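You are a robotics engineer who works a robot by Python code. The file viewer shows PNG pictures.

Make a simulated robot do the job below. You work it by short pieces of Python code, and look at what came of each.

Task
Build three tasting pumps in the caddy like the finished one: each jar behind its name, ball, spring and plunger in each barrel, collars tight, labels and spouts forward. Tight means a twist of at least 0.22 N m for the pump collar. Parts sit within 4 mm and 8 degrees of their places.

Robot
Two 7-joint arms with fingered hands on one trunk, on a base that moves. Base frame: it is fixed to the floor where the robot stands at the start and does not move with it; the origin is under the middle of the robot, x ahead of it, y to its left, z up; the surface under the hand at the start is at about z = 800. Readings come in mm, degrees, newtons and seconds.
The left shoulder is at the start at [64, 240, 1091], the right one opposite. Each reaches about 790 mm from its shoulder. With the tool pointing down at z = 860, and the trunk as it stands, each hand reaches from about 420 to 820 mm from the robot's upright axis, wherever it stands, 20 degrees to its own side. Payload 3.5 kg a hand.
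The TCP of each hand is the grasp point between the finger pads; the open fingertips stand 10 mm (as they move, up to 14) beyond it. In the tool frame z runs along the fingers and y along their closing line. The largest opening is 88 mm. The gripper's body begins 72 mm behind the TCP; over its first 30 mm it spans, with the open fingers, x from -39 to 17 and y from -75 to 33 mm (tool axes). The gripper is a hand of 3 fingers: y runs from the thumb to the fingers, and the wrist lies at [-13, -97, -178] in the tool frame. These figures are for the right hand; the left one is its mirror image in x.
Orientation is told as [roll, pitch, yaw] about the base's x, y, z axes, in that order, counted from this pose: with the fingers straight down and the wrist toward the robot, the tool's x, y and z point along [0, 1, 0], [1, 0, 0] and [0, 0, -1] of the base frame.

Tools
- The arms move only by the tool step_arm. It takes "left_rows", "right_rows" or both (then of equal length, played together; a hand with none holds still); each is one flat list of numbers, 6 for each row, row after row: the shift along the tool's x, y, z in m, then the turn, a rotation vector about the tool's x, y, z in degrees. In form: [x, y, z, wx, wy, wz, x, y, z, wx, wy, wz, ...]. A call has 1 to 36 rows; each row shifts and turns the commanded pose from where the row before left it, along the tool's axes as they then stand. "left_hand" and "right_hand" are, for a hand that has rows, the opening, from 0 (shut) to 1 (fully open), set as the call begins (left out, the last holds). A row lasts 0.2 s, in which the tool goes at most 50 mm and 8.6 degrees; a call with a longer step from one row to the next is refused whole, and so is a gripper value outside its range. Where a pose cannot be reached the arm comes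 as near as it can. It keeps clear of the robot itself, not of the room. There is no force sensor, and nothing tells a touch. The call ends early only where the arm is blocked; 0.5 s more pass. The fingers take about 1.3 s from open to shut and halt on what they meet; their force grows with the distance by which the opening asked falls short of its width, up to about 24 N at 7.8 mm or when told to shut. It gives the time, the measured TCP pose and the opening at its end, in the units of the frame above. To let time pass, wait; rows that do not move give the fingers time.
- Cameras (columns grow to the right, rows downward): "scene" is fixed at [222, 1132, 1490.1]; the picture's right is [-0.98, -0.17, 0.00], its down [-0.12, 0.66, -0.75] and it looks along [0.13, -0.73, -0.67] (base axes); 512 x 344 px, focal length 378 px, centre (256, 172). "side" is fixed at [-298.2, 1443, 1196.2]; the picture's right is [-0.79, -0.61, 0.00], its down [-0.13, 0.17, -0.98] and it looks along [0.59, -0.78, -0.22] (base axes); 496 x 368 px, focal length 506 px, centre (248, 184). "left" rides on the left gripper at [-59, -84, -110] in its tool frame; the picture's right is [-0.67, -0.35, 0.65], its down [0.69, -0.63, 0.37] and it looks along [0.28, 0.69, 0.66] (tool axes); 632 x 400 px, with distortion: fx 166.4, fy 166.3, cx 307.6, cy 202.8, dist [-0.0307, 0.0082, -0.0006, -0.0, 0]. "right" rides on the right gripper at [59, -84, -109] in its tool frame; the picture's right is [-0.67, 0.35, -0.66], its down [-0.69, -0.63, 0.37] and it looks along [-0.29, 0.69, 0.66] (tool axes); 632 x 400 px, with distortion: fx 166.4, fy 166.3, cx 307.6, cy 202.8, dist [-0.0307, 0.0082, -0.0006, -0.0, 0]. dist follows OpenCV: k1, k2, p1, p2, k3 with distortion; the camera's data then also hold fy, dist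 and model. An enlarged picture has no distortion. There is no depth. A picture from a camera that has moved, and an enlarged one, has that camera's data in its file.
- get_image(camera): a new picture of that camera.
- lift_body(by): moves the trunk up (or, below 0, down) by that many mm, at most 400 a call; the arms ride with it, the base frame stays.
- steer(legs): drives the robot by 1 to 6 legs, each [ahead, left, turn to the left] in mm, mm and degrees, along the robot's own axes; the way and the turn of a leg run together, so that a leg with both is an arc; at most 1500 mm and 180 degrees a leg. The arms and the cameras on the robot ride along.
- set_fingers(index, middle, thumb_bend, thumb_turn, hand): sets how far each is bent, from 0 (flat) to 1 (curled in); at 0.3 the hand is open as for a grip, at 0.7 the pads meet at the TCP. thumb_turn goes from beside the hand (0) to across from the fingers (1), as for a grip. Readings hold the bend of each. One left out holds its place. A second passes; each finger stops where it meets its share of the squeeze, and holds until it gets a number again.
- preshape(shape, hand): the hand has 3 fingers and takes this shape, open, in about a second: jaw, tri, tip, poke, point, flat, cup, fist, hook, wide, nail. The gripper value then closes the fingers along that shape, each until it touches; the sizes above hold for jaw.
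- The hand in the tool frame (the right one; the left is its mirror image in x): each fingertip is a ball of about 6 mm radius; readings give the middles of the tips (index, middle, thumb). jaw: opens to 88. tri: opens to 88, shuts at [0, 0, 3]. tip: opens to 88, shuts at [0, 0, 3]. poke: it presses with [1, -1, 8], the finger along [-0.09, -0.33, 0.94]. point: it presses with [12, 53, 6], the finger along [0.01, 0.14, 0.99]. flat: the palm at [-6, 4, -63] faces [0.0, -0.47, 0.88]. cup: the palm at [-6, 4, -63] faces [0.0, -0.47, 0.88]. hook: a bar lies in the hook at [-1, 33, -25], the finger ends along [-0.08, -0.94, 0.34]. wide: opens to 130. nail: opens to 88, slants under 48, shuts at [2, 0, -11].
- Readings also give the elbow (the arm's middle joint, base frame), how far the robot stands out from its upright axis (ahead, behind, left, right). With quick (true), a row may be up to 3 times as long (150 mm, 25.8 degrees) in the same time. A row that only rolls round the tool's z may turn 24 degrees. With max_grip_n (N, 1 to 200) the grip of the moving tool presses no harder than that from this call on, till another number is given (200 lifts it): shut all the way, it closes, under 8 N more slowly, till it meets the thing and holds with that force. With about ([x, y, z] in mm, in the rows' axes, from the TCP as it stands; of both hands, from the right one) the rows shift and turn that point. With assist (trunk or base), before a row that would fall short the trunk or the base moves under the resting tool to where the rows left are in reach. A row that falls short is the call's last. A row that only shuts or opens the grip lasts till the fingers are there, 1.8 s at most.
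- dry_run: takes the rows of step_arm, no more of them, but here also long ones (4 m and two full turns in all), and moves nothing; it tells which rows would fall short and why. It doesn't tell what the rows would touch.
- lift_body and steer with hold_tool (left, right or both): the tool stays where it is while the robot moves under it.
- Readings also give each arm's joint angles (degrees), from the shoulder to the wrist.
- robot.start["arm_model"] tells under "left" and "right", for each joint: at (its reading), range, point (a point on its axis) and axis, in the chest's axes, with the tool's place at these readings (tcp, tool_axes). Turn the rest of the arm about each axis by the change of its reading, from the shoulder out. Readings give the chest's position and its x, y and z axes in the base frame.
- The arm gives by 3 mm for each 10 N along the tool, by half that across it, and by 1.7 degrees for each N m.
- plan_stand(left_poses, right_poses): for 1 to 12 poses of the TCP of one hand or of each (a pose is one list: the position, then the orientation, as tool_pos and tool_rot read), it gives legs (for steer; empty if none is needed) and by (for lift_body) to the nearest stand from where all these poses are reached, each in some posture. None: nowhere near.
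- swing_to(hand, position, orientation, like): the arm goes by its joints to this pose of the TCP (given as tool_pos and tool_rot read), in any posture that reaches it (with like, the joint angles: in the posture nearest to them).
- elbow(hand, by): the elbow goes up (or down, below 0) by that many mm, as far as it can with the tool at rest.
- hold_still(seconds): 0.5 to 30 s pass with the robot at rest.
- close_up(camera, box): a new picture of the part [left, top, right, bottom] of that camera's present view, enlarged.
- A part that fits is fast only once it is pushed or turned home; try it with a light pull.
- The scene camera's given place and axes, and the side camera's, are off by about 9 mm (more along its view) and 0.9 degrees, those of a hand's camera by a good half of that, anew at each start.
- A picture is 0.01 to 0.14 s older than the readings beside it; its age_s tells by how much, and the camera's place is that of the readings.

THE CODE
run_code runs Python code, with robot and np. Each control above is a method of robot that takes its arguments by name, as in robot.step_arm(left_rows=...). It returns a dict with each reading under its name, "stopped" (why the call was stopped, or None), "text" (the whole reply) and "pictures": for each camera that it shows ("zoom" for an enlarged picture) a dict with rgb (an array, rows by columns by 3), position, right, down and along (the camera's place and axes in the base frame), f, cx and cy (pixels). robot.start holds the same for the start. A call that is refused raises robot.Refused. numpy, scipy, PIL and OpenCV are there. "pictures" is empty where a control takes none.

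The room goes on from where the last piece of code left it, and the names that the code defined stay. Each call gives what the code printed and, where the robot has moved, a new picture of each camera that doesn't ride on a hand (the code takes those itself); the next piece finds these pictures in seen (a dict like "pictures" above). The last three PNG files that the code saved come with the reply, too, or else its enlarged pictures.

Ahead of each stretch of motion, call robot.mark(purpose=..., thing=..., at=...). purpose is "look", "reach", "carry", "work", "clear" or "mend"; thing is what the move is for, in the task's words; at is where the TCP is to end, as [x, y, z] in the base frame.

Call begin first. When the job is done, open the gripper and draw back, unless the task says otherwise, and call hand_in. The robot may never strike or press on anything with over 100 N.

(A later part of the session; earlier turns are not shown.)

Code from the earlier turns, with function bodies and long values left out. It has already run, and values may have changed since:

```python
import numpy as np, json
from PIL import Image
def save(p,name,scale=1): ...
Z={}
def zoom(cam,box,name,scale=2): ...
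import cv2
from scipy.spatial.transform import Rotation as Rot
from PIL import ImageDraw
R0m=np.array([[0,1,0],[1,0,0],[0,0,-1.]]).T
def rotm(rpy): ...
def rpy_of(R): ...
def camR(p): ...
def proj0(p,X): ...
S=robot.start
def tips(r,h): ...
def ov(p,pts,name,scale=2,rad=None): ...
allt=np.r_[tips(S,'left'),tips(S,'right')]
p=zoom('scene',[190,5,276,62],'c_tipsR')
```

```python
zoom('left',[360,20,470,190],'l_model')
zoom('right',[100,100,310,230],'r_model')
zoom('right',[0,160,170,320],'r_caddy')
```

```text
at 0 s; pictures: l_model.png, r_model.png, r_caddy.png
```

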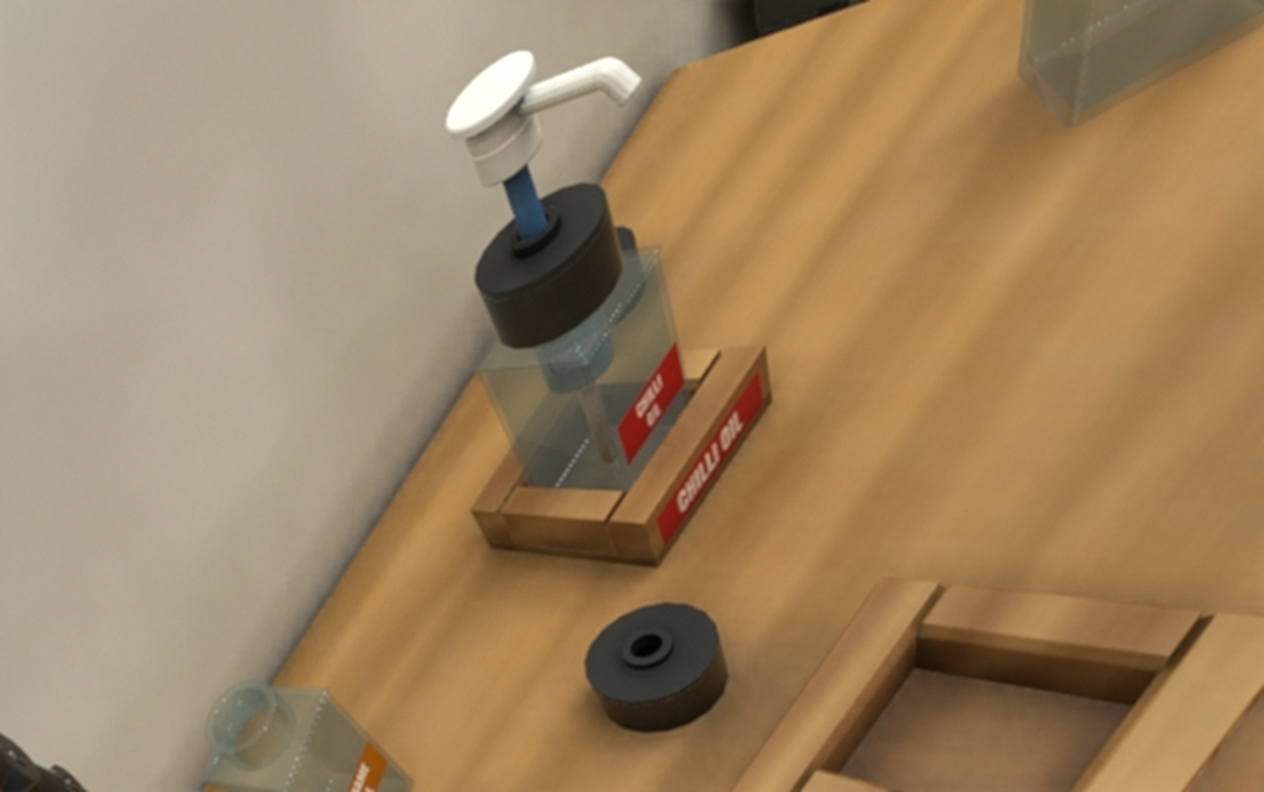

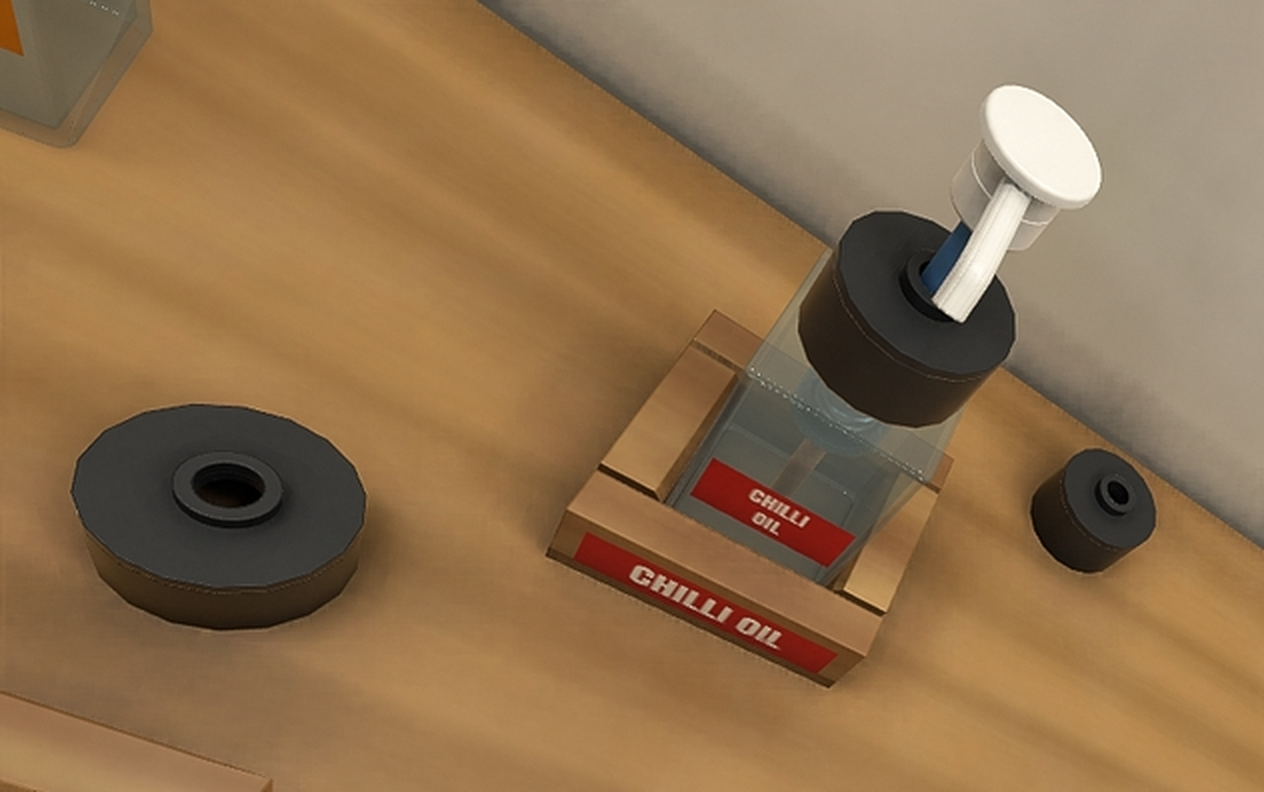

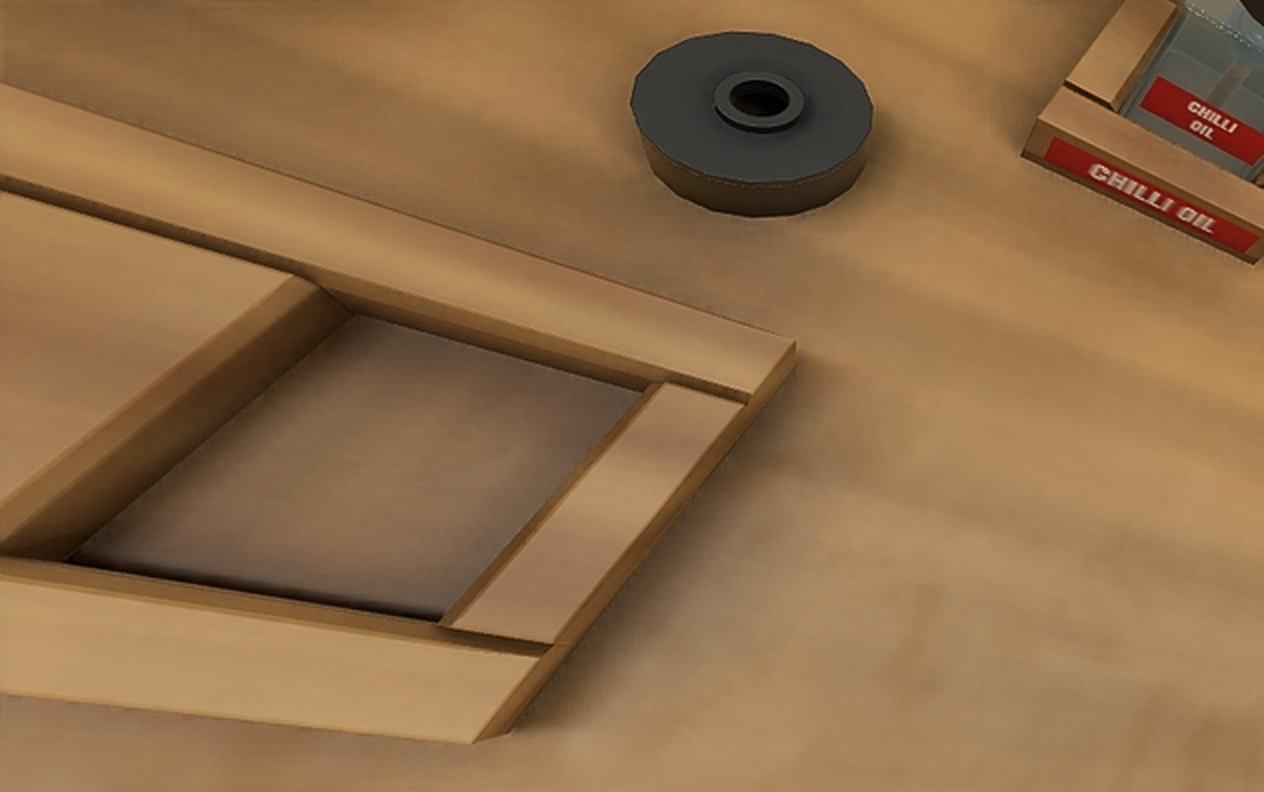

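```python
print({k:v['rgb'].shape for k,v in Z.items()})
p=zoom('left',[225,160,385,305],'l_tips'); ov(p,tips(S,'left'),'l_tips.png')
p=zoom('right',[240,165,400,310],'r_tips'); ov(p,tips(S,'right'),'r_tips.png')
p=zoom('side',[285,95,368,157],'s_tipsR'); ov(p,allt,'s_tipsR.png')
```

```text
{'s_model': (368, 496, 3), 'c_model': (344, 512, 3), 's_caddy': (368, 496, 3), 's_barrel': (368, 496, 3), 's_heads': (368, 496, 3), 's_jars': (368, 496, 3), 'c_springs': (344, 512, 3), 'c_barrels': (344, 512, 3), 's_springs': (368, 496, 3), 'c_tipsL': (344, 512, 3), 's_tipsL': (368, 496, 3), 'c_tipsR': (344, 512, 3), 'c_caddy': (344, 512, 3), 'l_caddy': (396, 632, 3), 'l_tray': (396, 632, 3), 'l_model': (396, 632, 3), 'r_model': (396, 632, 3), 'r_caddy': (396, 632, 3)}
at 0 s; pictures: l_tips.png, r_tips.png, s_tipsR.png
```

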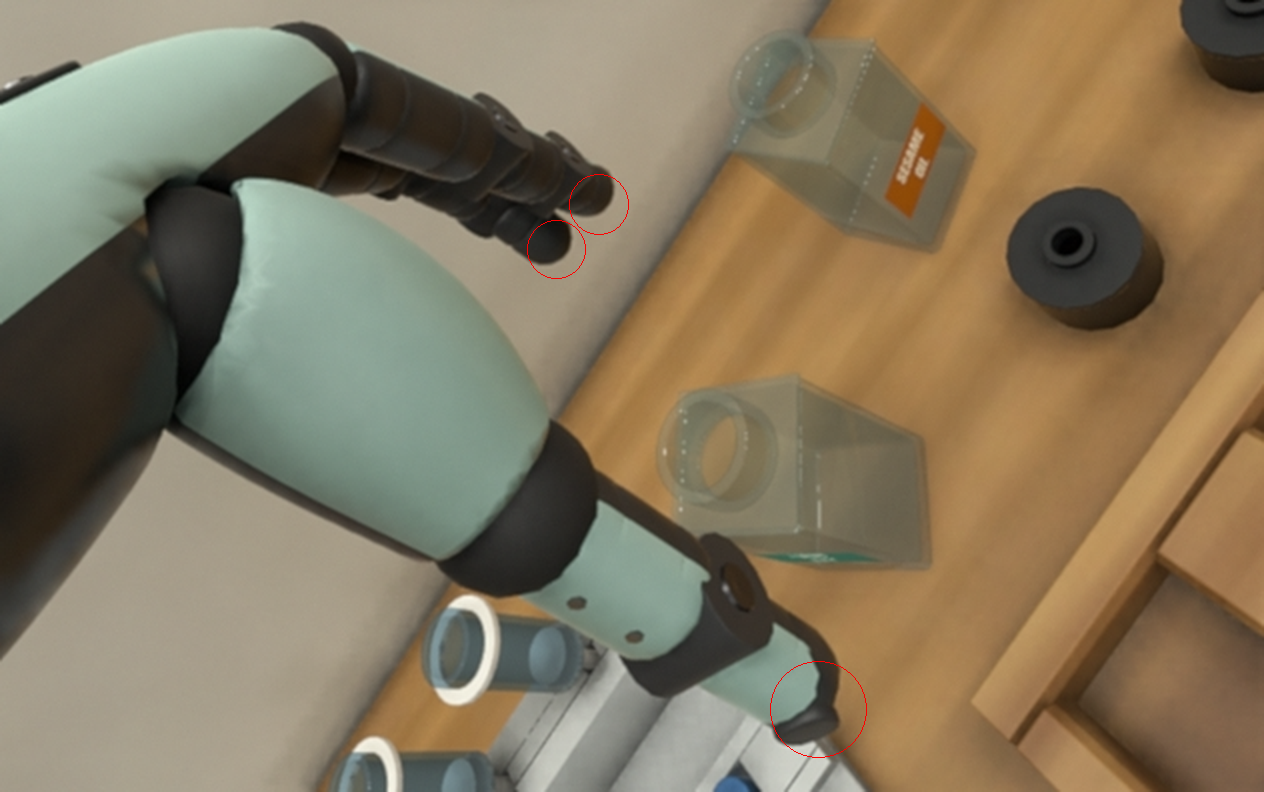

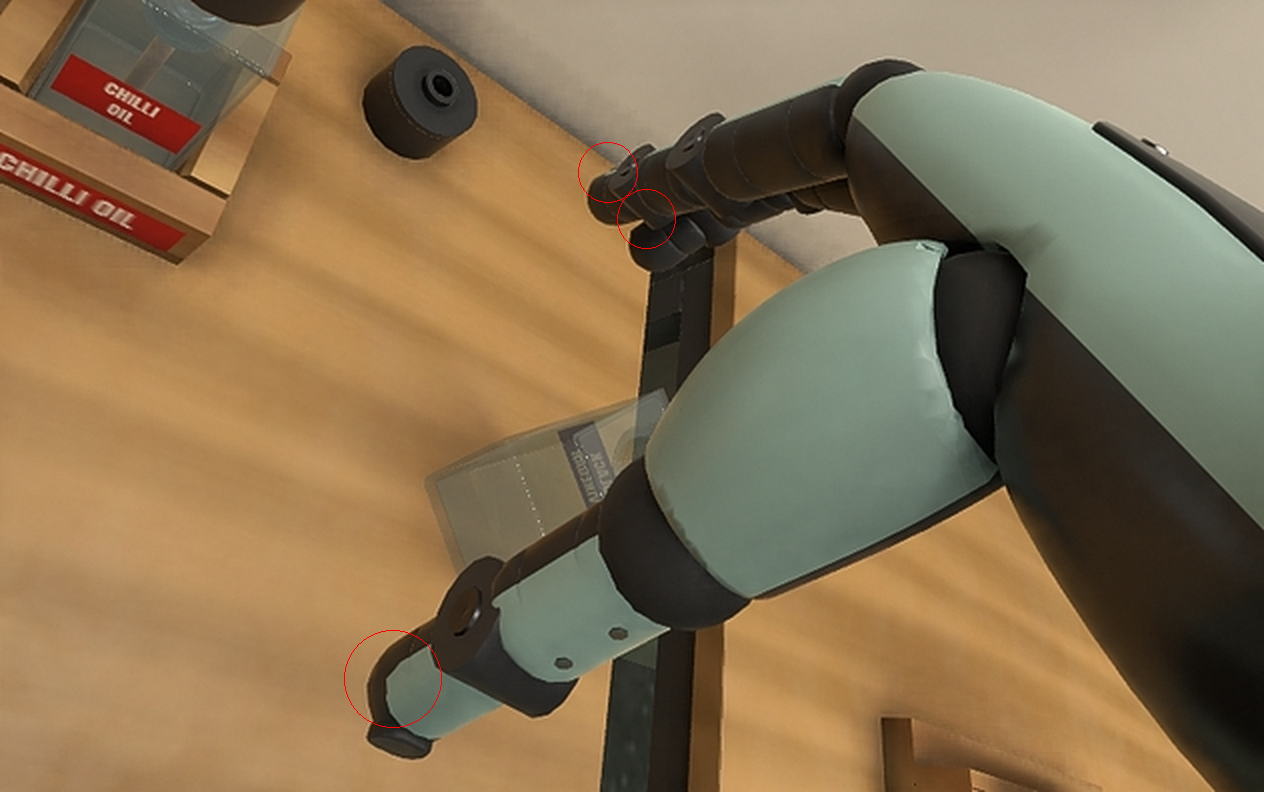

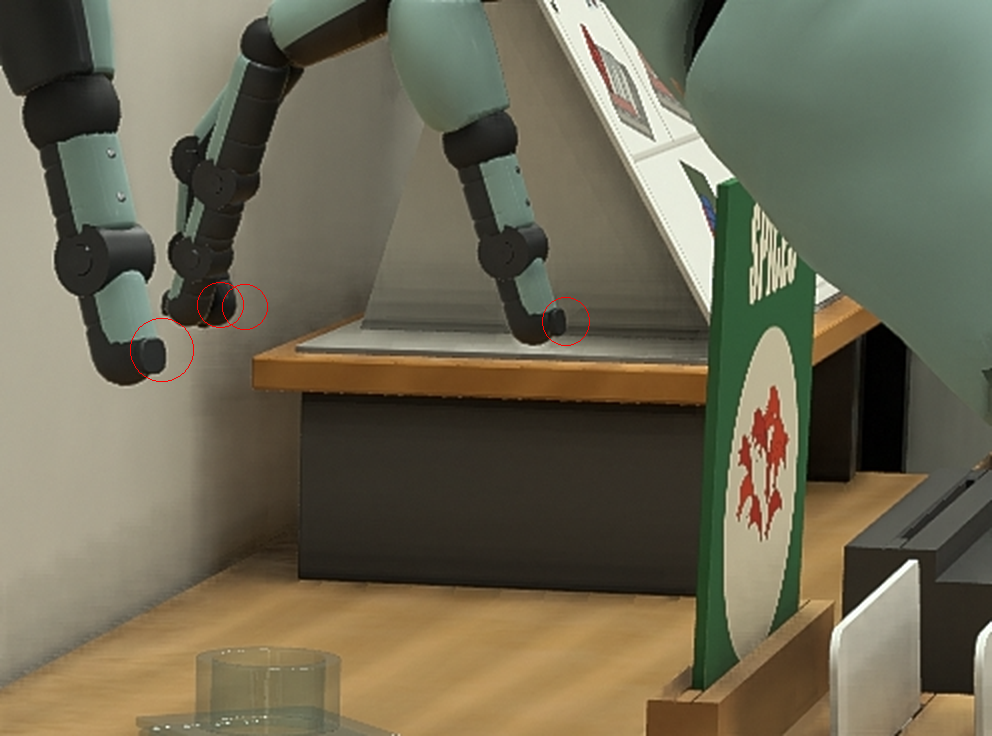

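```python
from scipy.optimize import least_squares
CAMS=['scene','side','left','right']
CAL={c:np.zeros(6) for c in CAMS}
for k,p in Z.items(): p['cam']={'c':'scene','s':'side','l':'left','r':'right'}[k[0]]
def pose_of(p,cal=None):
    c=(cal or CAL)[p['cam']]
    if '_R' not in p: p['_R']=camR(p)
    R=p['_R']; return p['position']+R@c[:3], R@Rot.from_rotvec(np.radians(c[3:])).as_matrix()
def proj(p,X,cal=None,scale=2):
    t,R=pose_of(p,cal); q=(np.atleast_2d(X)-t)@R
    x=q[:,0]/q[:,2]; y=q[:,1]/q[:,2]
    if p.get('dist') is not None:
        k1,k2,p1,p2,k3=p['dist']; r2=x*x+y*y; d=1+k1*r2+k2*r2*r2+k3*r2**3
        x,y=x*d+2*p1*x*y+p2*(r2+2*x*x), y*d+p1*(r2+2*y*y)+2*p2*x*y
    return np.c_[p['f']*x+p['cx'],p.get('fy',p['f'])*y+p['cy']]*scale
def ray(p,uv,scale=2):
    if isinstance(p,str): p=Z[p]
    t,R=pose_of(p); u,v=np.array(uv,float)/scale
    if p.get('dist') is not None:
        K=np.array([[p['f'],0,p['cx']],[0,p['fy'],p['cy']],[0,0,1]])
        x,y=cv2.undistortPoints(np.array([[[u,v]]]),K,np.array(p['dist']))[0,0]
    else: x,y=(u-p['cx'])/p['f'],(v-p['cy'])/p['f']
    d=R@np.array([x,y,1]); return t,d/np.linalg.norm(d)
def onz(p,uv,z):
    t,d=ray(p,uv); return t+d*(z-t[2])/d[2]
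def tri(*obs):
    A=np.zeros((3,3)); b=np.zeros(3); rs=[ray(p,uv) for p,uv in obs]
    for t,d in rs:
        M=np.eye(3)-np.outer(d,d); A+=M; b+=M@t
    X=np.linalg.solve(A,b); return X,[round(float(np.linalg.norm(np.cross(X-t,d))),1) for t,d in rs]
OBS=[] # (pic,pt,u,v,sigma px)
def add(pic,sig=2.0,**kw):
    for k,(u,v) in kw.items(): OBS.append((pic,k,u,v,sig))
add('c_springs',b0=(558,104),b1=(629,314),b2=(711,558),h0=(73,141),h1=(110,359),h2=(153,611))
add('s_springs',b0=(726,237),b1=(635,377),b2=(529,539))
add('c_barrels',h0=(797,230),h1=(826,402),h2=(860,599),p0=(613,164),p1=(630,339),p2=(649,541),f0=(367,103),f1=(365,283),f2=(362,493))
add('s_heads',h0=(344,141),h1=(238,238),h2=(117,349))
add('s_barrel',p0=(741,260),p1=(647,325),p2=(540,398),f0=(524,113),f1=(418,165),f2=(296,226),h0=(923,417),h1=(840,494),h2=(747,581))
add('l_tray',3,p0=(596,276),p1=(490,432),p2=(387,582),h0=(779,432),h1=(663,592),f0=(421,110),f1=(323,255),f2=(234,397))
add('s_model',mh=(433,102),kC=(331,511),kA=(568,683))
add('c_model',mh=(454,94),kC=(319,370),kA=(759,661))
add('l_model',3,mh=(489,92),kA=(647,647),mA=(473,511),mB=(645,524),mC=(765,347),cD=(880,578))
add('r_model',3,mh=(1044,144),kA=(228,486),kC=(1119,492),mA=(714,311),mB=(568,510),mC=(866,656))
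add('s_caddy',kA=(227,146),kB=(71,253),cA=(115,467),cB=(556,511),cC=(850,153),cD=(490,126),cAb=(115,616),cBb=(550,666))
add('c_caddy',kA=(286,144),kB=(291,311),cA=(496,575),cB=(759,546),cC=(625,54),cD=(415,73),cAb=(499,639),cBb=(755,610))
add('l_caddy',kA=(479,105),kB=(354,273),cA=(291,579),cB=(482,769),cC=(1001,87),cD=(669,51))
add('r_caddy',3,kA=(759,97),cD=(795,341),cC=(473,743))
add('c_tipsL',4,Lm=(251,518),Lt=(803,524))
add('s_tipsL',4,Lm=(153,457),Li=(203,444),Lt=(597,474))
add('c_tipsR',4,Ri=(292,516),Rt=(684,523))
add('s_tipsR',4,Ri=(185,303),Rt=(533,322))
add('l_tips',5,Li=(587,190),Lm=(545,238)); add('l_tips',12,Lt=(795,690))
add('r_tips',5,Ri=(613,198),Rm=(657,246)); add('r_tips',12,Rt=(412,706))
KNOWN={}
for h,n in (('left','L'),('right','R')):
    for t,x in zip('imt',tips(S,h)): KNOWN[n+t]=(x,0.7)
ZGROUPS=[['b0','b1','b2'],['h0','h1','h2'],['p0','p1','p2'],['f0','f1','f2'],['kA','kB','kC'],['cA','cB','cC','cD','mA','mB','mC'],['cAb','cBb']]
VERT=[('cA','cAb'),('cB','cBb')]
PTS={}
def BA(verbose=True):
    global CAL
    ids=sorted({o[1] for o in OBS})
    for i in ids:
        if i not in PTS: PTS[i]=KNOWN[i][0].copy() if i in KNOWN else tri(*[(o[0],o[2:4]) for o in OBS if o[1]==i])[0]
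    ix={k:i for i,k in enumerate(ids)}
    bypic={}
    for o in OBS: bypic.setdefault(o[0],[]).append(o)
    def res(x,det=False):
        cal={c:x[6*i:6*i+6] for i,c in enumerate(CAMS)}; P=x[24:].reshape(-1,3); out=[]; D=[]
        for pic,os_ in bypic.items():
            uv=proj(Z[pic],P[[ix[o[1]] for o in os_]],cal); e=uv-np.array([o[2:4] for o in os_]); sg=np.array([o[4] for o in os_])
            out.append((e/sg[:,None]).ravel())
            if det: D+=[(pic,o[1],np.round(ee,1)) for o,ee in zip(os_,e) if np.abs(ee).max()>1.5*o[4]]
        for c in CAMS:
            s=np.array([6,6,10,.7,.7,.7])*(1 if c in('scene','side') else .5); out.append(cal[c]/s)
        for k,(X,s) in KNOWN.items():
            if k in ix: out.append((P[ix[k]]-X)/s)
        for g in ZGROUPS:
            z=np.array([P[ix[k],2] for k in g if k in ix]); out.append((z-z.mean())/0.3)
        for a,b in VERT: out.append((P[ix[a],:2]-P[ix[b],:2])/0.3)
        return D if det else np.concatenate(out)
    x0=np.r_[np.concatenate([CAL[c] for c in CAMS]),np.concatenate([PTS[i] for i in ids])]
    s=least_squares(res,x0,loss='soft_l1',f_scale=2)
    CAL={c:s.x[6*i:6*i+6] for i,c in enumerate(CAMS)}
    cov=np.sqrt(np.diag(np.linalg.inv(s.jac.T@s.jac)))
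    for k in ids: PTS[k]=s.x[24+3*ix[k]:27+3*ix[k]]
    print('cost',s.cost,len(s.fun),len(s.x))
    for i,c in enumerate(CAMS): print(c,np.round(CAL[c],2),np.round(cov[6*i:6*i+6],2))
    if verbose:
        for k in ids: print(k,np.round(PTS[k],1),np.round(cov[24+3*ix[k]:27+3*ix[k]],1))
    print(res(s.x,True))
np.set_printoptions(suppress=True,linewidth=150)
BA()
```

```text
cost 22.23580139019128 262 117
scene [ -0.57  -1.35 -14.2    0.88   0.     1.34] [2.18 1.87 3.68 0.12 0.14 0.15]
side [ 2.77 -1.51  2.13  0.01  0.17  0.42] [2.5  1.77 5.21 0.08 0.11 0.16]
left [ 2.04  2.06 -2.15  0.02  0.1  -0.09] [0.97 0.93 0.94 0.16 0.19 0.11]
right [-1.23 -5.9  -6.12 -0.14 -0.17 -0.18] [1.1  1.11 1.25 0.23 0.26 0.2 ]
Li [ 413.4  445.8 1076.7] [0.6 0.6 0.6]
Lm [ 414.8  460.2 1075.3] [0.6 0.6 0.5]
Lt [ 314.9  451.3 1076.7] [0.6 0.6 0.5]
Ri [ 525.8   80.9 1045.5] [0.6 0.6 0.6]
Rm [ 526.1   67.  1044. ] [0.7 0.7 0.7]
Rt [ 426.7   75.4 1046.4] [0.6 0.6 0.6]
b0 [174.8 580.4 826.6] [1.4 1.5 1.3]
b1 [153.3 651.7 826.6] [1.5 1.6 1.3]
b2 [131.7 723.6 826.6] [1.6 1.7 1.3]
cA [354.2 519.4 837. ] [1.  1.1 1.1]
cAb [354.2 519.4 802. ] [1.1 1.1 1.3]
cB [259.2 490.1 837. ] [1.  1.1 1.1]
cBb [259.3 490.1 802. ] [1.1 1.1 1.3]
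cC [354.  175.4 837. ] [0.9 1.2 1.1]
cD [449.1 204.6 837. ] [0.9 1.1 1.1]
f0 [451.5 663.2 929. ] [1.1 1.5 1. ]
f1 [430.  735.  929.1] [1.2 1.7 1. ]
f2 [408.7 806.5 929. ] [1.3 1.9 1. ]
h0 [312.9 622.3 836.4] [1.1 1.4 1.2]
h1 [291.6 693.8 836.4] [1.2 1.5 1.2]
h2 [270.1 765.1 836.4] [1.3 1.7 1.2]
kA [495.7 267.6 837.4] [1.  1.  1.1]
kB [465.4 382.4 837.5] [1.1 1.1 1.2]
kC [728.7  91.8 837.4] [1.9 1.8 1.2]
mA [642.7 247.6 837. ] [1.9 1.3 1.2]
mB [548.7 218.6 837. ] [1.4 1.2 1.2]
mC [577.4 124.3 837. ] [1.5 1.4 1.2]
mh [ 610.7  185.3 1015.1] [1.1 1.  0.8]
p0 [375.3 640.2 884. ] [1.1 1.4 1.1]
p1 [353.7 712.  884. ] [1.2 1.6 1.1]
p2 [332.4 783.2 884. ] [1.3 1.8 1.1]
[('l_caddy', 'cD', array([-4.8,  0.6]))]
at 0 s; pictures: none, as the robot has not moved
```

```python
def mmpp(pic,X):
    p=Z[pic]; t,R=pose_of(p); return ((np.array(X)-t)@R[:,2])/p['f']/2
def zat(pic,uv,xy):
    t,d=ray(pic,uv); s=((np.array(xy[:2])-t[:2])@d[:2])/(d[:2]@d[:2]); P=t+s*d; return round(P[2],1), round(float(np.linalg.norm(P[:2]-xy[:2])),1)
P=PTS
print('collar d',189*mmpp('s_caddy',P['kA']),'boss',72*mmpp('s_caddy',P['kA']),'hole',42*mmpp('s_caddy',P['kA']))
print('collar top',zat('s_caddy',(226,165),P['kA']))
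m=P['mh']; k=mmpp('s_model',m); print('model k',k,'head top d',90*k,'body',66*k,'stem',27*k,'collar',147*k,'barrel',81*k)
for n,uv in dict(headtop=(433,102),capbot=(433,111),headbot=(433,174),bosstop=(433,262),coltop=(433,275),colbot=(433,358),barbot=(433,467),conebot=(433,493),tubeend=(433,600)).items(): print(n,zat('s_model',uv,m))
k=mmpp('s_barrel',P['f2']); print('flange',139*k,'barrel',101*k,'tube',26*k)
for n,uv in dict(top=(295,193),fltop=(296,222),flbot=(296,230),seat=(302,376),bot=(304,405),cone=(306,432),hole=(307,462)).items(): print(n,zat('s_barrel',uv,P['f2']))
k=mmpp('s_barrel',P['p2']); print('stem',32*k,'piston',73*k)
for n,uv in dict(top=(540,398),pistop=(546,591),pisbot=(547,617)).items(): print(n,zat('s_barrel',uv,P['p2']))
k=mmpp('s_springs',P['b2']); print('ball',82*k)
k=mmpp('s_heads',P['h2']); print('cap',140*k,'body',104*k, zat('s_heads',(118,463),P['h2']),zat('s_heads',(117,367),P['h2']))
# springs
for n,a,b in [('s0',(359,143),(379,139)),('s1',(364,238),(301,197)),('s2',(496,443),(296,339))]:
    X,e=tri(('c_springs',a),('s_springs',b)); print(n,X.round(1),e, 114*mmpp('s_springs',X))
print('spring2 bottom',tri(('c_springs',(487,515)),('s_springs',(295,521))))
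print('peg',tri(('c_springs',(479,597)),('s_springs',(190,520))),75*mmpp('s_springs',P['b2']))
# jars
print('soy neck',tri(('c_caddy',(219,374)),('s_jars',(392,226)),('l_tips',(701,446))))
print('ses neck',tri(('l_tips',(773,74)),('s_jars',(325,116)),('l_model',(242,718))))
print('vin neck',tri(('c_model',(727,30)),('s_model',(853,263)),('s_tipsR',(268,658))))
# table edges
for uv in [(833,0),(1024,500)]: print('front',onz('c_caddy',uv,802).round())
for uv in [(708,0),(978,688)]: print('front',onz('c_springs',uv,802).round())
for uv in [(224,238),(150,688)]: print('back',onz('c_model',uv,802).round())
print('corner',onz('c_tipsL',(976,171),802).round())
```

```text
collar d 51.85080832215874 boss 19.7526888846319 hole 11.52240184936861
collar top (np.float64(831.9), 0.1)
model k 0.3544076996145801 head top d 31.896692965312205 body 23.390908174562284 stem 9.569007889593662 collar 52.09793184334327 barrel 28.707023668780987
headtop (np.float64(1015.7), 0.0)
capbot (np.float64(1012.5), 0.0)
headbot (np.float64(990.0), 0.0)
bosstop (np.float64(958.4), 0.1)
coltop (np.float64(953.8), 0.1)
colbot (np.float64(923.7), 0.1)
barbot (np.float64(883.7), 0.2)
conebot (np.float64(874.2), 0.2)
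tubeend (np.float64(834.4), 0.3)
flange 41.58691380696048 barrel 30.217829456856176 tube 7.778847186913471
top (np.float64(939.4), 0.2)
fltop (np.float64(930.4), 0.0)
flbot (np.float64(927.9), 0.1)
seat (np.float64(882.1), 0.4)
bot (np.float64(872.8), 0.3)
cone (np.float64(864.2), 0.1)
hole (np.float64(854.6), 0.2)
stem 9.405057547147424 piston 21.45528752943006
top (np.float64(884.1), 0.3)
pistop (np.float64(823.6), 0.4)
pisbot (np.float64(815.3), 0.3)
ball 13.749567897446735
cap 31.442754352626377 body 23.357474661951024 (np.float64(809.6), 0.2) (np.float64(832.7), 0.0)
s0 [231.1 617.7 845.2] [0.4, 0.4] 22.051787418140673
s1 [227.3 649.8 844. ] [0.0, 0.0] 21.473964979870857
s2 [188.4 709.4 844.2] [0.0, 0.0] 19.986762093141078
spring2 bottom (array([188.11322721, 709.47704286, 810.1850343 ]), [0.2, 0.2])
peg (array([189.4556852 , 739.98756639, 820.85815566]), [0.1, 0.1]) 12.575824296445184
soy neck (array([448.56150483, 524.10390063, 928.92667662]), [0.1, 0.2, 0.0])
ses neck (array([561.35511242, 417.28123251, 928.55008071]), [0.5, 1.0, 0.7])
vin neck (array([580.91109669, -57.53833948, 929.52360165]), [0.9, 0.4, 0.5])
front [262.  62. 802.]
front [159. 415. 802.]
front [128. 511. 802.]
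front [ 61. 735. 802.]
back [843. -75. 802.]
back [739. 269. 802.]
corner [ 350. -223.  802.]
at 0 s; pictures: none, as the robot has not moved
```

```python
def zoom(cam,box,name,scale=2,sv=True):
    r=robot.close_up(camera=cam,box=[int(round(b)) for b in box]); p=r['pictures']['zoom']; p['cam']=cam; Z[name]=p
    if sv: save(p,name+'.png',scale)
    return p
zoom('scene',[150,135,245,228],'c_jars')
zoom('scene',[175,55,261,112],'c_vin')
zoom('side',[268,135,351,197],'s_vin')
```

```text
at 0 s; pictures: c_jars.png, c_vin.png, s_vin.png
```

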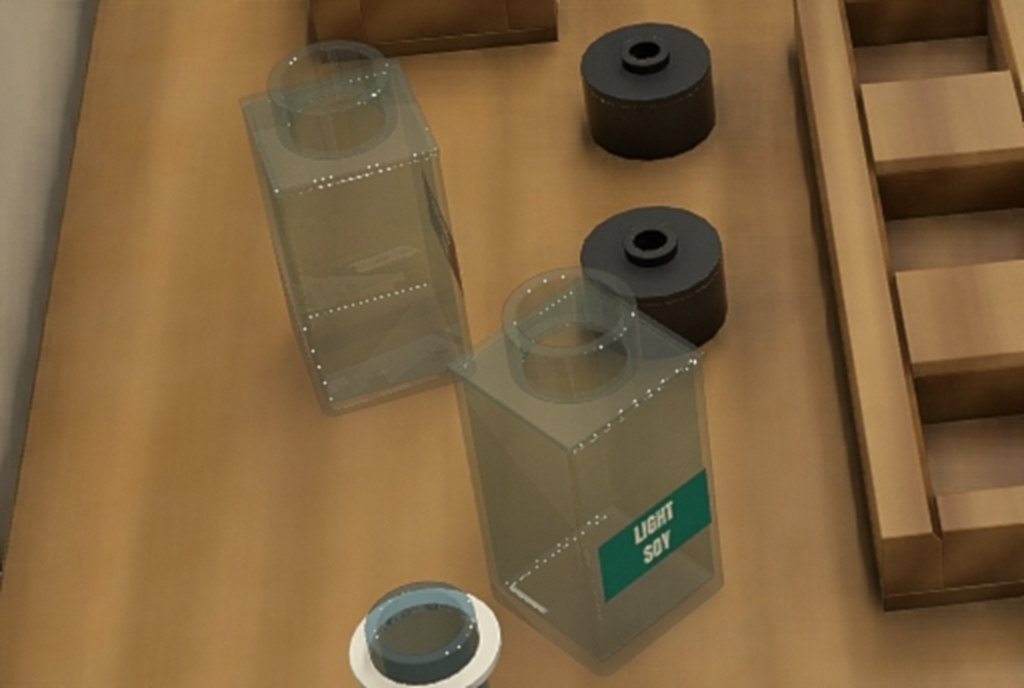

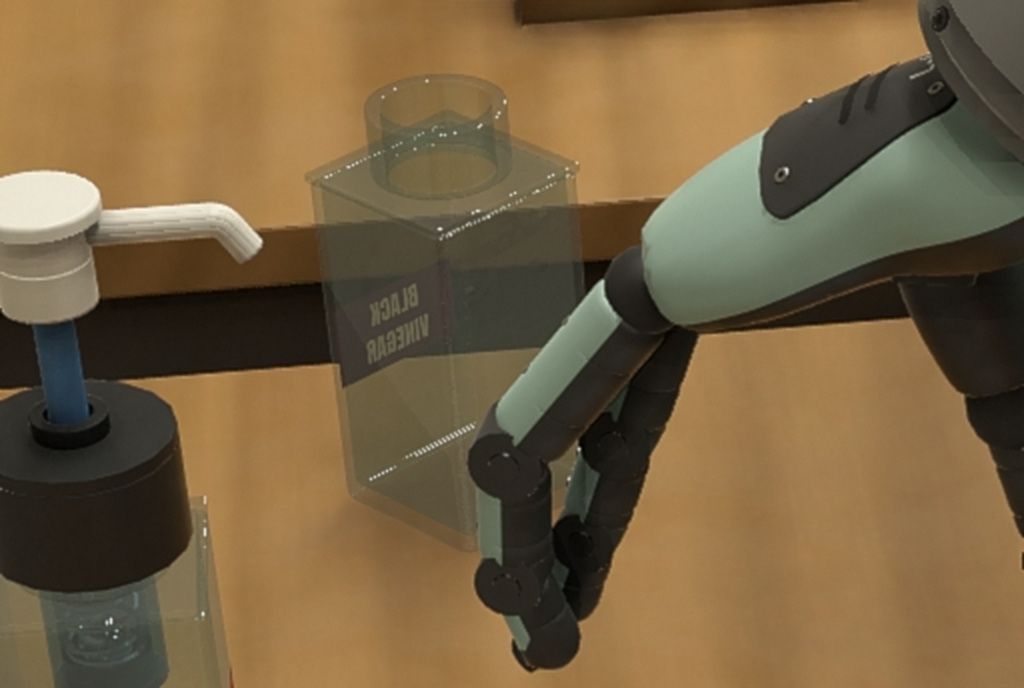

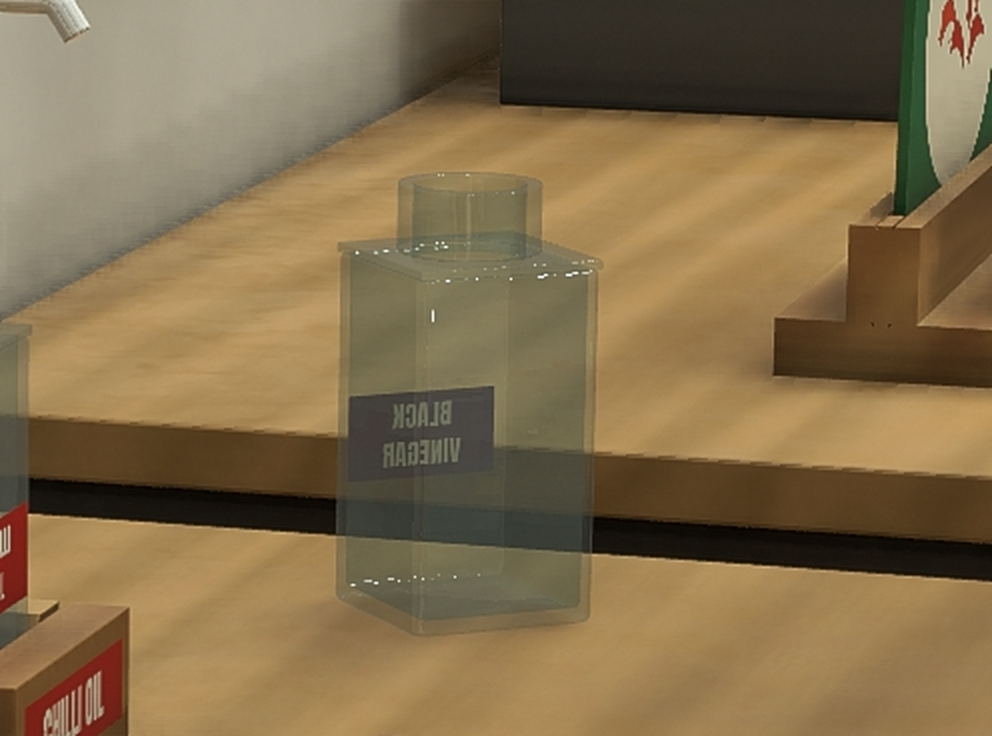

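```python
print('vin corners'); 
for a,b in [((304,177),(337,243)),((441,232),(420,274)),((580,163),(604,260))]: print(tri(('c_vin',a),('s_vin',b)))
zs=907
for n,pic,c in [('vin','c_vin',[(304,177),(441,232),(580,163)]),('soy','c_jars',[(447,368),(571,447),(704,352)]),('ses','c_jars',[(239,100),(274,193),(440,148)])]:
    Q=np.array([onz(pic,u,zs) for u in c]); a=Q[0]-Q[1]; b=Q[2]-Q[1]
    print(n,((Q[0]+Q[2])/2).round(1),np.linalg.norm(a).round(1),np.linalg.norm(b).round(1),np.degrees(np.arctan2(a[1],a[0])).round(1),np.degrees(np.arctan2(b[1],b[0])).round(1))
print('neck od',144*mmpp('s_vin',[581,-57,929]),'id',114*mmpp('s_vin',[581,-57,929]))
print('neck od',134*mmpp('c_jars',[448,524,929]),'id',106*mmpp('c_jars',[448,524,929]))
TH=np.radians(16.85); U=np.array([np.cos(TH),np.sin(TH),0]); V=np.array([-np.sin(TH),np.cos(TH),0]); EZ=np.array([0,0,1.])
CC=np.mean([P[k] for k in ['cA','cB','cC','cD']],0); CC[2]=0
def T(X): X=np.array(X)-CC; return np.array([X@U,X@V,X[2]]).round(1)
for uv in [(458,68),(585,59),(475,173),(610,161),(490,243),(625,228),(507,340),(650,326),(522,421),(669,404),(543,539),(698,520)]: print(uv,T(onz('c_caddy',uv,837)))
print('floor',[T(onz('r_caddy',uv,810)) for uv in [(355,313),(65,562)]],[T(onz('l_caddy',uv,810)) for uv in [(692,122),(553,310),(700,369),(862,151)]])
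print(tri(('r_caddy',(355,313)),('l_caddy',(640,190))), zat('s_caddy',(115,583),P['cA']))
print('floor corner',T(tri(('c_caddy',(471,141)),('l_caddy',(692,122)))[0]),T(tri(('c_caddy',(590,129)),('l_caddy',(862,151)))[0]))
for k in P: print(k,T(P[k]))
print('front',T([262,62,0]),T([61,735,0]),'back',T([843,-75,0]),'robot',T([3,5.4,0]))
```

```text
vin corners
(array([621.13668395, -50.1052214 , 908.94441843]), [0.6, 0.6])
(array([571.81073874, -16.94951358, 909.81585507]), [0.5, 0.5])
(array([542.00240154, -68.45082184, 909.11093098]), [0.3, 0.3])
vin [582.9 -62.6 907. ] 57.5 57.4 -31.0 -121.6
soy [449.2 522.5 907. ] 56.0 56.5 -31.1 -122.7
ses [563.  415.8 907. ] 56.8 58.0 -58.1 -147.0
neck od 41.774515553418624 id 33.07149147978974
neck od 41.43975452911521 id 32.780701343926964
(458, 68) [  29. -165.  837.]
(585, 59) [ -31.1 -162.9  837. ]
(475, 173) [ 30.2 -82.1 837. ]
(610, 161) [-30.6 -81.5 837. ]
(490, 243) [ 29.3 -31.4 837. ]
(625, 228) [-29.7 -32.7 837. ]
(507, 340) [ 29.7  33.1 837. ]
(650, 326) [-29.7  33.4 837. ]
(522, 421) [ 29.7  82.7 837. ]
(669, 404) [-29.3  81.7 837. ]
(543, 539) [ 30.1 148.7 837. ]
(698, 520) [-29.2 147.5 837. ]
floor [array([ 29.4, -84.1, 810. ]), array([-30.2, -84.8, 810. ])] [array([  29.1, -145.1,  810. ]), array([ 30.6, -30.1, 810. ]), array([-27.6, -30.3, 810. ]), array([ -27.5, -145.1,  810. ])]
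(array([405.06908034, 265.58095714, 834.53588102]), [0.6, 0.6]) (np.float64(809.8), 0.1)
floor corner [  27.6 -143.9  810.5] [ -29.  -144.1  810.6]
Li [  85.3   77.  1076.7]
Lm [  90.8   90.4 1075.3]
Lt [  -7.4  110.8 1076.7]
Ri [  87.1 -304.7 1045.5]
Rm [  83.3 -318.1 1044. ]
Rt [  -9.4 -281.3 1046.4]
b0 [-104.   275.   826.6]
b1 [-104.   349.5  826.6]
b2 [-103.8  424.6  826.6]
cA [ 49.9 164.6 837. ]
cAb [ 49.9 164.6 802. ]
cB [-49.5 164.1 837. ]
cBb [-49.4 164.1 802. ]
cC [ -50.  -164.6  837. ]
cD [  49.5 -164.2  837. ]
f0 [184.8 274.1 929. ]
f1 [185.  349.  929.1]
f2 [185.3 423.7 929. ]
h0 [ 40.3 275.  836.4]
h1 [ 40.6 349.7 836.4]
h2 [ 40.6 424.2 836.4]
kA [ 112.4 -117.4  837.4]
kB [116.7   1.3 837.5]
kC [ 284.5 -353.1  837.4]
mA [ 247.2 -179.1  837. ]
mB [ 148.9 -179.6  837. ]
mC [ 149.1 -278.2  837. ]
mh [ 198.6 -229.4 1015.1]
p0 [105.1 274.2 884. ]
p1 [105.3 349.1 884. ]
p2 [105.6 423.4 884. ]
front [-170.9 -246.4    0. ] [-168.2  456.     0. ] back [ 345.5 -545.9    0. ] robot [-435.2 -225.5    0. ]
at 0 s; pictures: none, as the robot has not moved
```

```python
AM=S['arm_model']
def W(u,v,z): return CC+u*U+v*V+z*EZ
def fk(h,q,st):
    m=AM[h]; R=np.eye(3); t=np.zeros(3); pts=[]; axs=[]
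    for i in range(7):
        a=np.array(m['axis'][i]); a=a/np.linalg.norm(a); p=np.array(m['point'][i])
        pts.append(R@p+t); axs.append(R@a)
        Ri=Rot.from_rotvec(a*np.radians(q[i]-m['at'][i])).as_matrix()
        t=t+R@(p-Ri@p); R=R@Ri
    C=np.array(st['chest axes']).T; c=np.array(st['chest position'])
    return c+C@(R@np.array(m['tcp'])+t), C@R@np.array(m['tool_axes']).T, np.array(pts)@C.T+c, np.array(axs)@C.T
def ik(h,pos,R,q0,st,it=60):
    q=np.array(q0,float); rg=np.array(AM[h]['range']); lo,hi=rg[:,0]+3,rg[:,1]-3
    for _ in range(it):
        p,Rc,pts,ax=fk(h,q,st); e=np.r_[(pos-p)/200,Rot.from_matrix(R@Rc.T).as_rotvec()]
        if np.linalg.norm(e)<2e-3: break
        J=np.r_[np.cross(ax,p-pts).T/200,ax.T]
        free=np.ones(7)
        for k in range(3):
            Jf=J*free; dq=Jf.T@np.linalg.solve(Jf@Jf.T+1e-3*np.eye(6),e)
            bad=((q<=lo+1e-6)&(dq<0))|((q>=hi-1e-6)&(dq>0))
            if not bad.any(): break
            free[bad]=0
        dq=np.degrees(dq); dq*=min(1,12/np.abs(dq).max()); q=np.clip(q+dq,lo,hi)
    return q,np.linalg.norm(e),pts
for h in ['left','right']:
    p,R,pts,ax=fk(h,S[h+'_joint angles'],S); print(p.round(1),rpy_of(R).round(1)); print(pts.round())
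print(onz('l_model',(605,460),820), zat('l_model',(605,460),P['mh']), zat('r_model',(788,492),P['mh']))
print('rail',tri(('c_springs',(456,8)),('s_springs',(679,173))))
def rows_between(p0,R0,p1,R1):
    return list(R0.T@(p1-p0)/1000)+list(np.degrees(Rot.from_matrix(R0.T@R1).as_rotvec()))
CMD={h:(np.array(S[h+'_tool_pos']),rotm(S[h+'_tool_rot'])) for h in ['left','right']}
def dry(h,poses):
    p,R=CMD[h]; rows=[]
    for q,rpy in poses:
        if np.isscalar(rpy): rpy=[0,0,rpy]
        R1=rotm(rpy); q=np.array(q,float); rows+=rows_between(p,R,q,R1); p,R=q,R1
    return robot.dry_run(**{h+'_rows':[float(x) for x in rows]})
r=dry('left',[([448,524,1000],-20),([448,524,925],-20),([448,524,1000],-20),(W(0,114.5,1000),28),(W(0,114.5,930),28)])
print(r['text']); print(r.keys())
```

```text
[ 362.   449.9 1080.9] [ 0.1 -0.2  0. ]
[[  72.  174. 1088.]
 [  65.  241. 1091.]
 [  51.  330. 1087.]
 [  41.  542. 1097.]
 [ 118.  535. 1154.]
 [ 265.  462. 1258.]
 [ 298.  462. 1215.]]
[ 473.9   73.9 1049.8] [ 0.1 -0.1  0. ]
[[  72. -172. 1088.]
 [  92. -230. 1116.]
 [ 168. -236. 1166.]
 [ 348. -221. 1277.]
 [ 374. -128. 1271.]
 [ 377.   61. 1228.]
 [ 410.   61. 1184.]]
[612.60383212 187.40953392 820.        ] (np.float64(820.5), 2.8) (np.float64(830.5), 1.2)
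rail (array([206.58302312, 543.00220473, 821.61662283]), [0.0, 0.0])
every row is in reach
left fingertips at the last pose, as now bent (base frame): [[365.0, 474.0, 930.0], [359.0, 487.0, 929.0], [275.0, 432.0, 931.0]]
dict_keys(['stopped', 'text', 'every row is in reach', 'left fingertips at the last pose, as now bent (base frame)', 'pictures'])
at 0 s; pictures: scene, side
```

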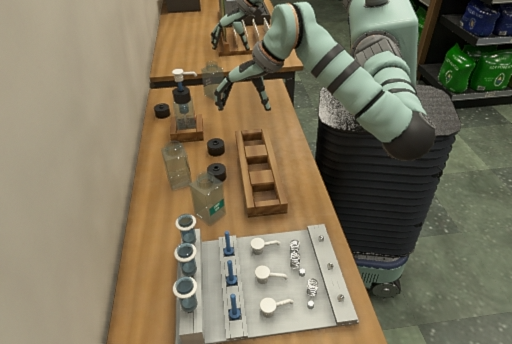

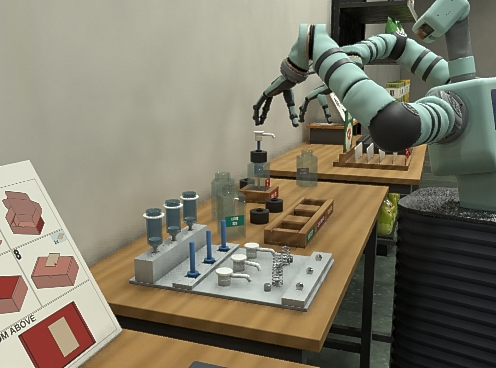

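```python
def scan(h,pos,y0=None):
    pos=np.array(pos,float)
    sh=np.array([64,240 if h=='left' else -240]); 
    if y0 is None: y0=0
    q=np.array(S[h+'_joint angles']); p0=np.array(S[h+'_tool_pos'])
    yb=np.degrees(np.arctan2(pos[1]-sh[1],pos[0]-sh[0]))*0.5
    for s in np.linspace(0,1,12): q,e,_=ik(h,p0+(pos-p0)*s,rotm([0,0,yb*s]),q,S)
    if e>0.01: return 'no',round(e,2)
    out=[]
    for sg in(-1,1):
        qq=q.copy(); y=yb
        while abs(y-yb)<260:
            q2,e,_=ik(h,pos,rotm([0,0,y+sg*5]),qq,S)
            if e>0.01 or np.abs(q2-qq).max()>25: break
            qq=q2;y+=sg*5
        out.append(round(y))
    return out,q.round()
pl={'pkR':W(0,-114.5,940),'pkM':W(0,0,940),'pkL':W(0,114.5,940),'pkR_hi':W(0,-114.5,1080),'pkL_hi':W(0,114.5,1080),'soy':[448,524,920],'ses':[561,417,920],'vin':[581,-57,920],
'f0':P['f0'],'f2':P['f2'],'f2hi':P['f2']+[0,0,150],'p2':P['p2'],'h0':P['h0'],'h2':P['h2'],'b0':P['b0'],'b2':P['b2'],'s0':[231,617,835],'kA':P['kA'],'kB':P['kB'],'kC':P['kC']}
for k,x in pl.items(): print('L',k,scan('left',x))
for k in ['pkR','pkM','pkL','vin','kA','kB','kC','ses']: print('R',k,scan('right',pl[k]))
```

```text
L pkR ('no', np.float64(0.06))
L pkM ('no', np.float64(0.09))
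L pkL ([-85, 35], array([ -28.,   64.,   54.,  140.,   96., -101.,   72.]))
L pkR_hi ([-80, 60], array([-22., 119.,  67., 134., 121., -88.,  93.]))
L pkL_hi ([-50, 75], array([ -32.,   81.,   82.,  129.,  127., -117.,   82.]))
L soy ([-87, 123], array([-11.,  84.,  28., 109.,  89., -76.,  57.]))
L ses ([-30, 70], array([-40., 138.,  26.,  95., 100., -29.,  58.]))
L vin ('no', np.float64(0.94))
L f0 ([-46, 129], array([  0.,  82.,  25.,  80.,  95., -77.,  32.]))
L f2 ([19, 114], array([ 31.,  82.,  19.,  32.,  92., -80.,  -2.]))
L f2hi ('no', np.float64(0.09))
L p2 ([-8, 152], array([  0.,  67.,  50.,  63.,  85., -87.,  11.]))
L h0 ([-92, 108], array([-16.,  46.,  49., 109.,  79., -91.,  35.]))
L h2 ([-21, 179], array([ -6.,  53.,  61.,  76.,  80., -90.,  11.]))
L b0 ([-224, 246], array([ -23.,   20.,   68.,  129.,   84., -105.,   31.]))
L b2 ([-74, 221], array([ -14.,   33.,   81.,   96.,   83., -105.,   12.]))
L s0 ([-87, 228], array([ -20.,   33.,   62.,  118.,   82., -100.,   32.]))
L kA ([-28, 12], array([-56., 144.,  44., 118.,  55., -43., 113.]))
L kB ([-135, 70], array([ 17.,  87., -17., 123.,  67., -70.,  80.]))
L kC ('no', np.float64(1.04))
R pkR ([-42, 78], array([ 126.,    5.,  -88.,   88., -132.,   79., -112.]))
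R pkM ([27, 72], array([ 130.,  -18.,  -83.,   55., -125.,   77., -126.]))
R pkL ('no', np.float64(0.45))
R vin ([-125, 45], array([ 111.,   49.,  -96.,  101., -134.,   68., -121.]))
R kA ([5, 60], array([ 110.,  -10.,  -93.,   50., -131.,   65., -126.]))
R kB ('no', np.float64(0.27))
R kC ('no', np.float64(0.2))
R ses ('no', np.float64(0.49))
at 0 s; pictures: none, as the robot has not moved
```

```python
r=dry('left',[(W(0,0,1000),0),(W(0,0,940),0),(W(0,0,940),40),(W(0,0,940),80),(W(0,0,940),120)])
print(r['text']); print(r.keys())
r=dry('left',[(W(0,0,1000),0),(W(0,0,940),0),(W(0,0,940),-40),(W(0,0,940),-80),(W(0,0,940),-120),(W(0,0,940),-160)])
print(r['text'])
r=dry('left',[(W(0,-114,1000),0),(W(0,-114,940),0),(W(0,-114,940),-40),(W(0,-114,940),-80),(W(0,-114,940),-120),(W(0,-114,940),-160)])
print(r['text'])
r=dry('right',[([728,92,1000],0),([728,92,825],0)])
print(r['text'])
r=dry('right',[([728,92,1000],20),([728,92,825],20)])
print(r['text'])
r=dry('left',[([728,92,1000],-20),([728,92,825],-20)])
print(r['text'])
```

```text
left hand would fall short: row 3, 4, 5 (row 3: joint 1, 4 at its end (1 is at the shoulder); short by 2.0 mm and 40.0 degrees; another posture of the arm reaches the last pose; with assist the robot looks for a place from which the rows are in reach)
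left fingertips at the last pose, as now bent (base frame): [[332.0, 391.0, 939.0], [319.0, 385.0, 938.0], [377.0, 303.0, 940.0]]
dict_keys(['stopped', 'text', 'left hand would fall short', 'left fingertips at the last pose, as now bent (base frame)', 'pictures'])
left hand would fall short: row 5, 6 (row 5: joint 5 at its end (1 is at the shoulder); short by 2.0 mm and 10.0 degrees; another posture of the arm reaches the last pose; with assist the robot looks for a place from which the rows are in reach)
left fingertips at the last pose, as now bent (base frame): [[304.0, 334.0, 940.0], [308.0, 320.0, 938.0], [399.0, 363.0, 940.0]]
left hand would fall short: row 5, 6 (row 5: joint 1, 5 at its end (1 is at the shoulder); short by 1.0 mm and 11.0 degrees; another posture of the arm reaches the last pose; with assist the robot looks for a place from which the rows are in reach)
left fingertips at the last pose, as now bent (base frame): [[337.0, 225.0, 939.0], [341.0, 211.0, 938.0], [432.0, 254.0, 940.0]]
right hand would fall short: row 1, 2 (row 1: the arm is stretched; short by 42.0 mm and 0.0 degrees; the last pose is in reach with the trunk moved by -100.0 mm; with assist the robot looks for a place from which the rows are in reach)
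right fingertips at the last pose, as now bent (base frame): [[776.0, 96.0, 825.0], [777.0, 82.0, 824.0], [677.0, 91.0, 826.0]]
right hand would fall short: row 1, 2 (row 1: joint 7 at its end (1 is at the shoulder); short by 34.0 mm and 3.0 degrees; the last pose is in reach with the trunk moved by -100.0 mm; with assist the robot looks for a place from which the rows are in reach)
right fingertips at the last pose, as now bent (base frame): [[771.0, 113.0, 825.0], [777.0, 100.0, 824.0], [680.0, 74.0, 826.0]]
every row is in reach
left fingertips at the last pose, as now bent (base frame): [[770.0, 69.0, 824.0], [776.0, 82.0, 823.0], [679.0, 108.0, 825.0]]
at 0 s; pictures: scene, side
```

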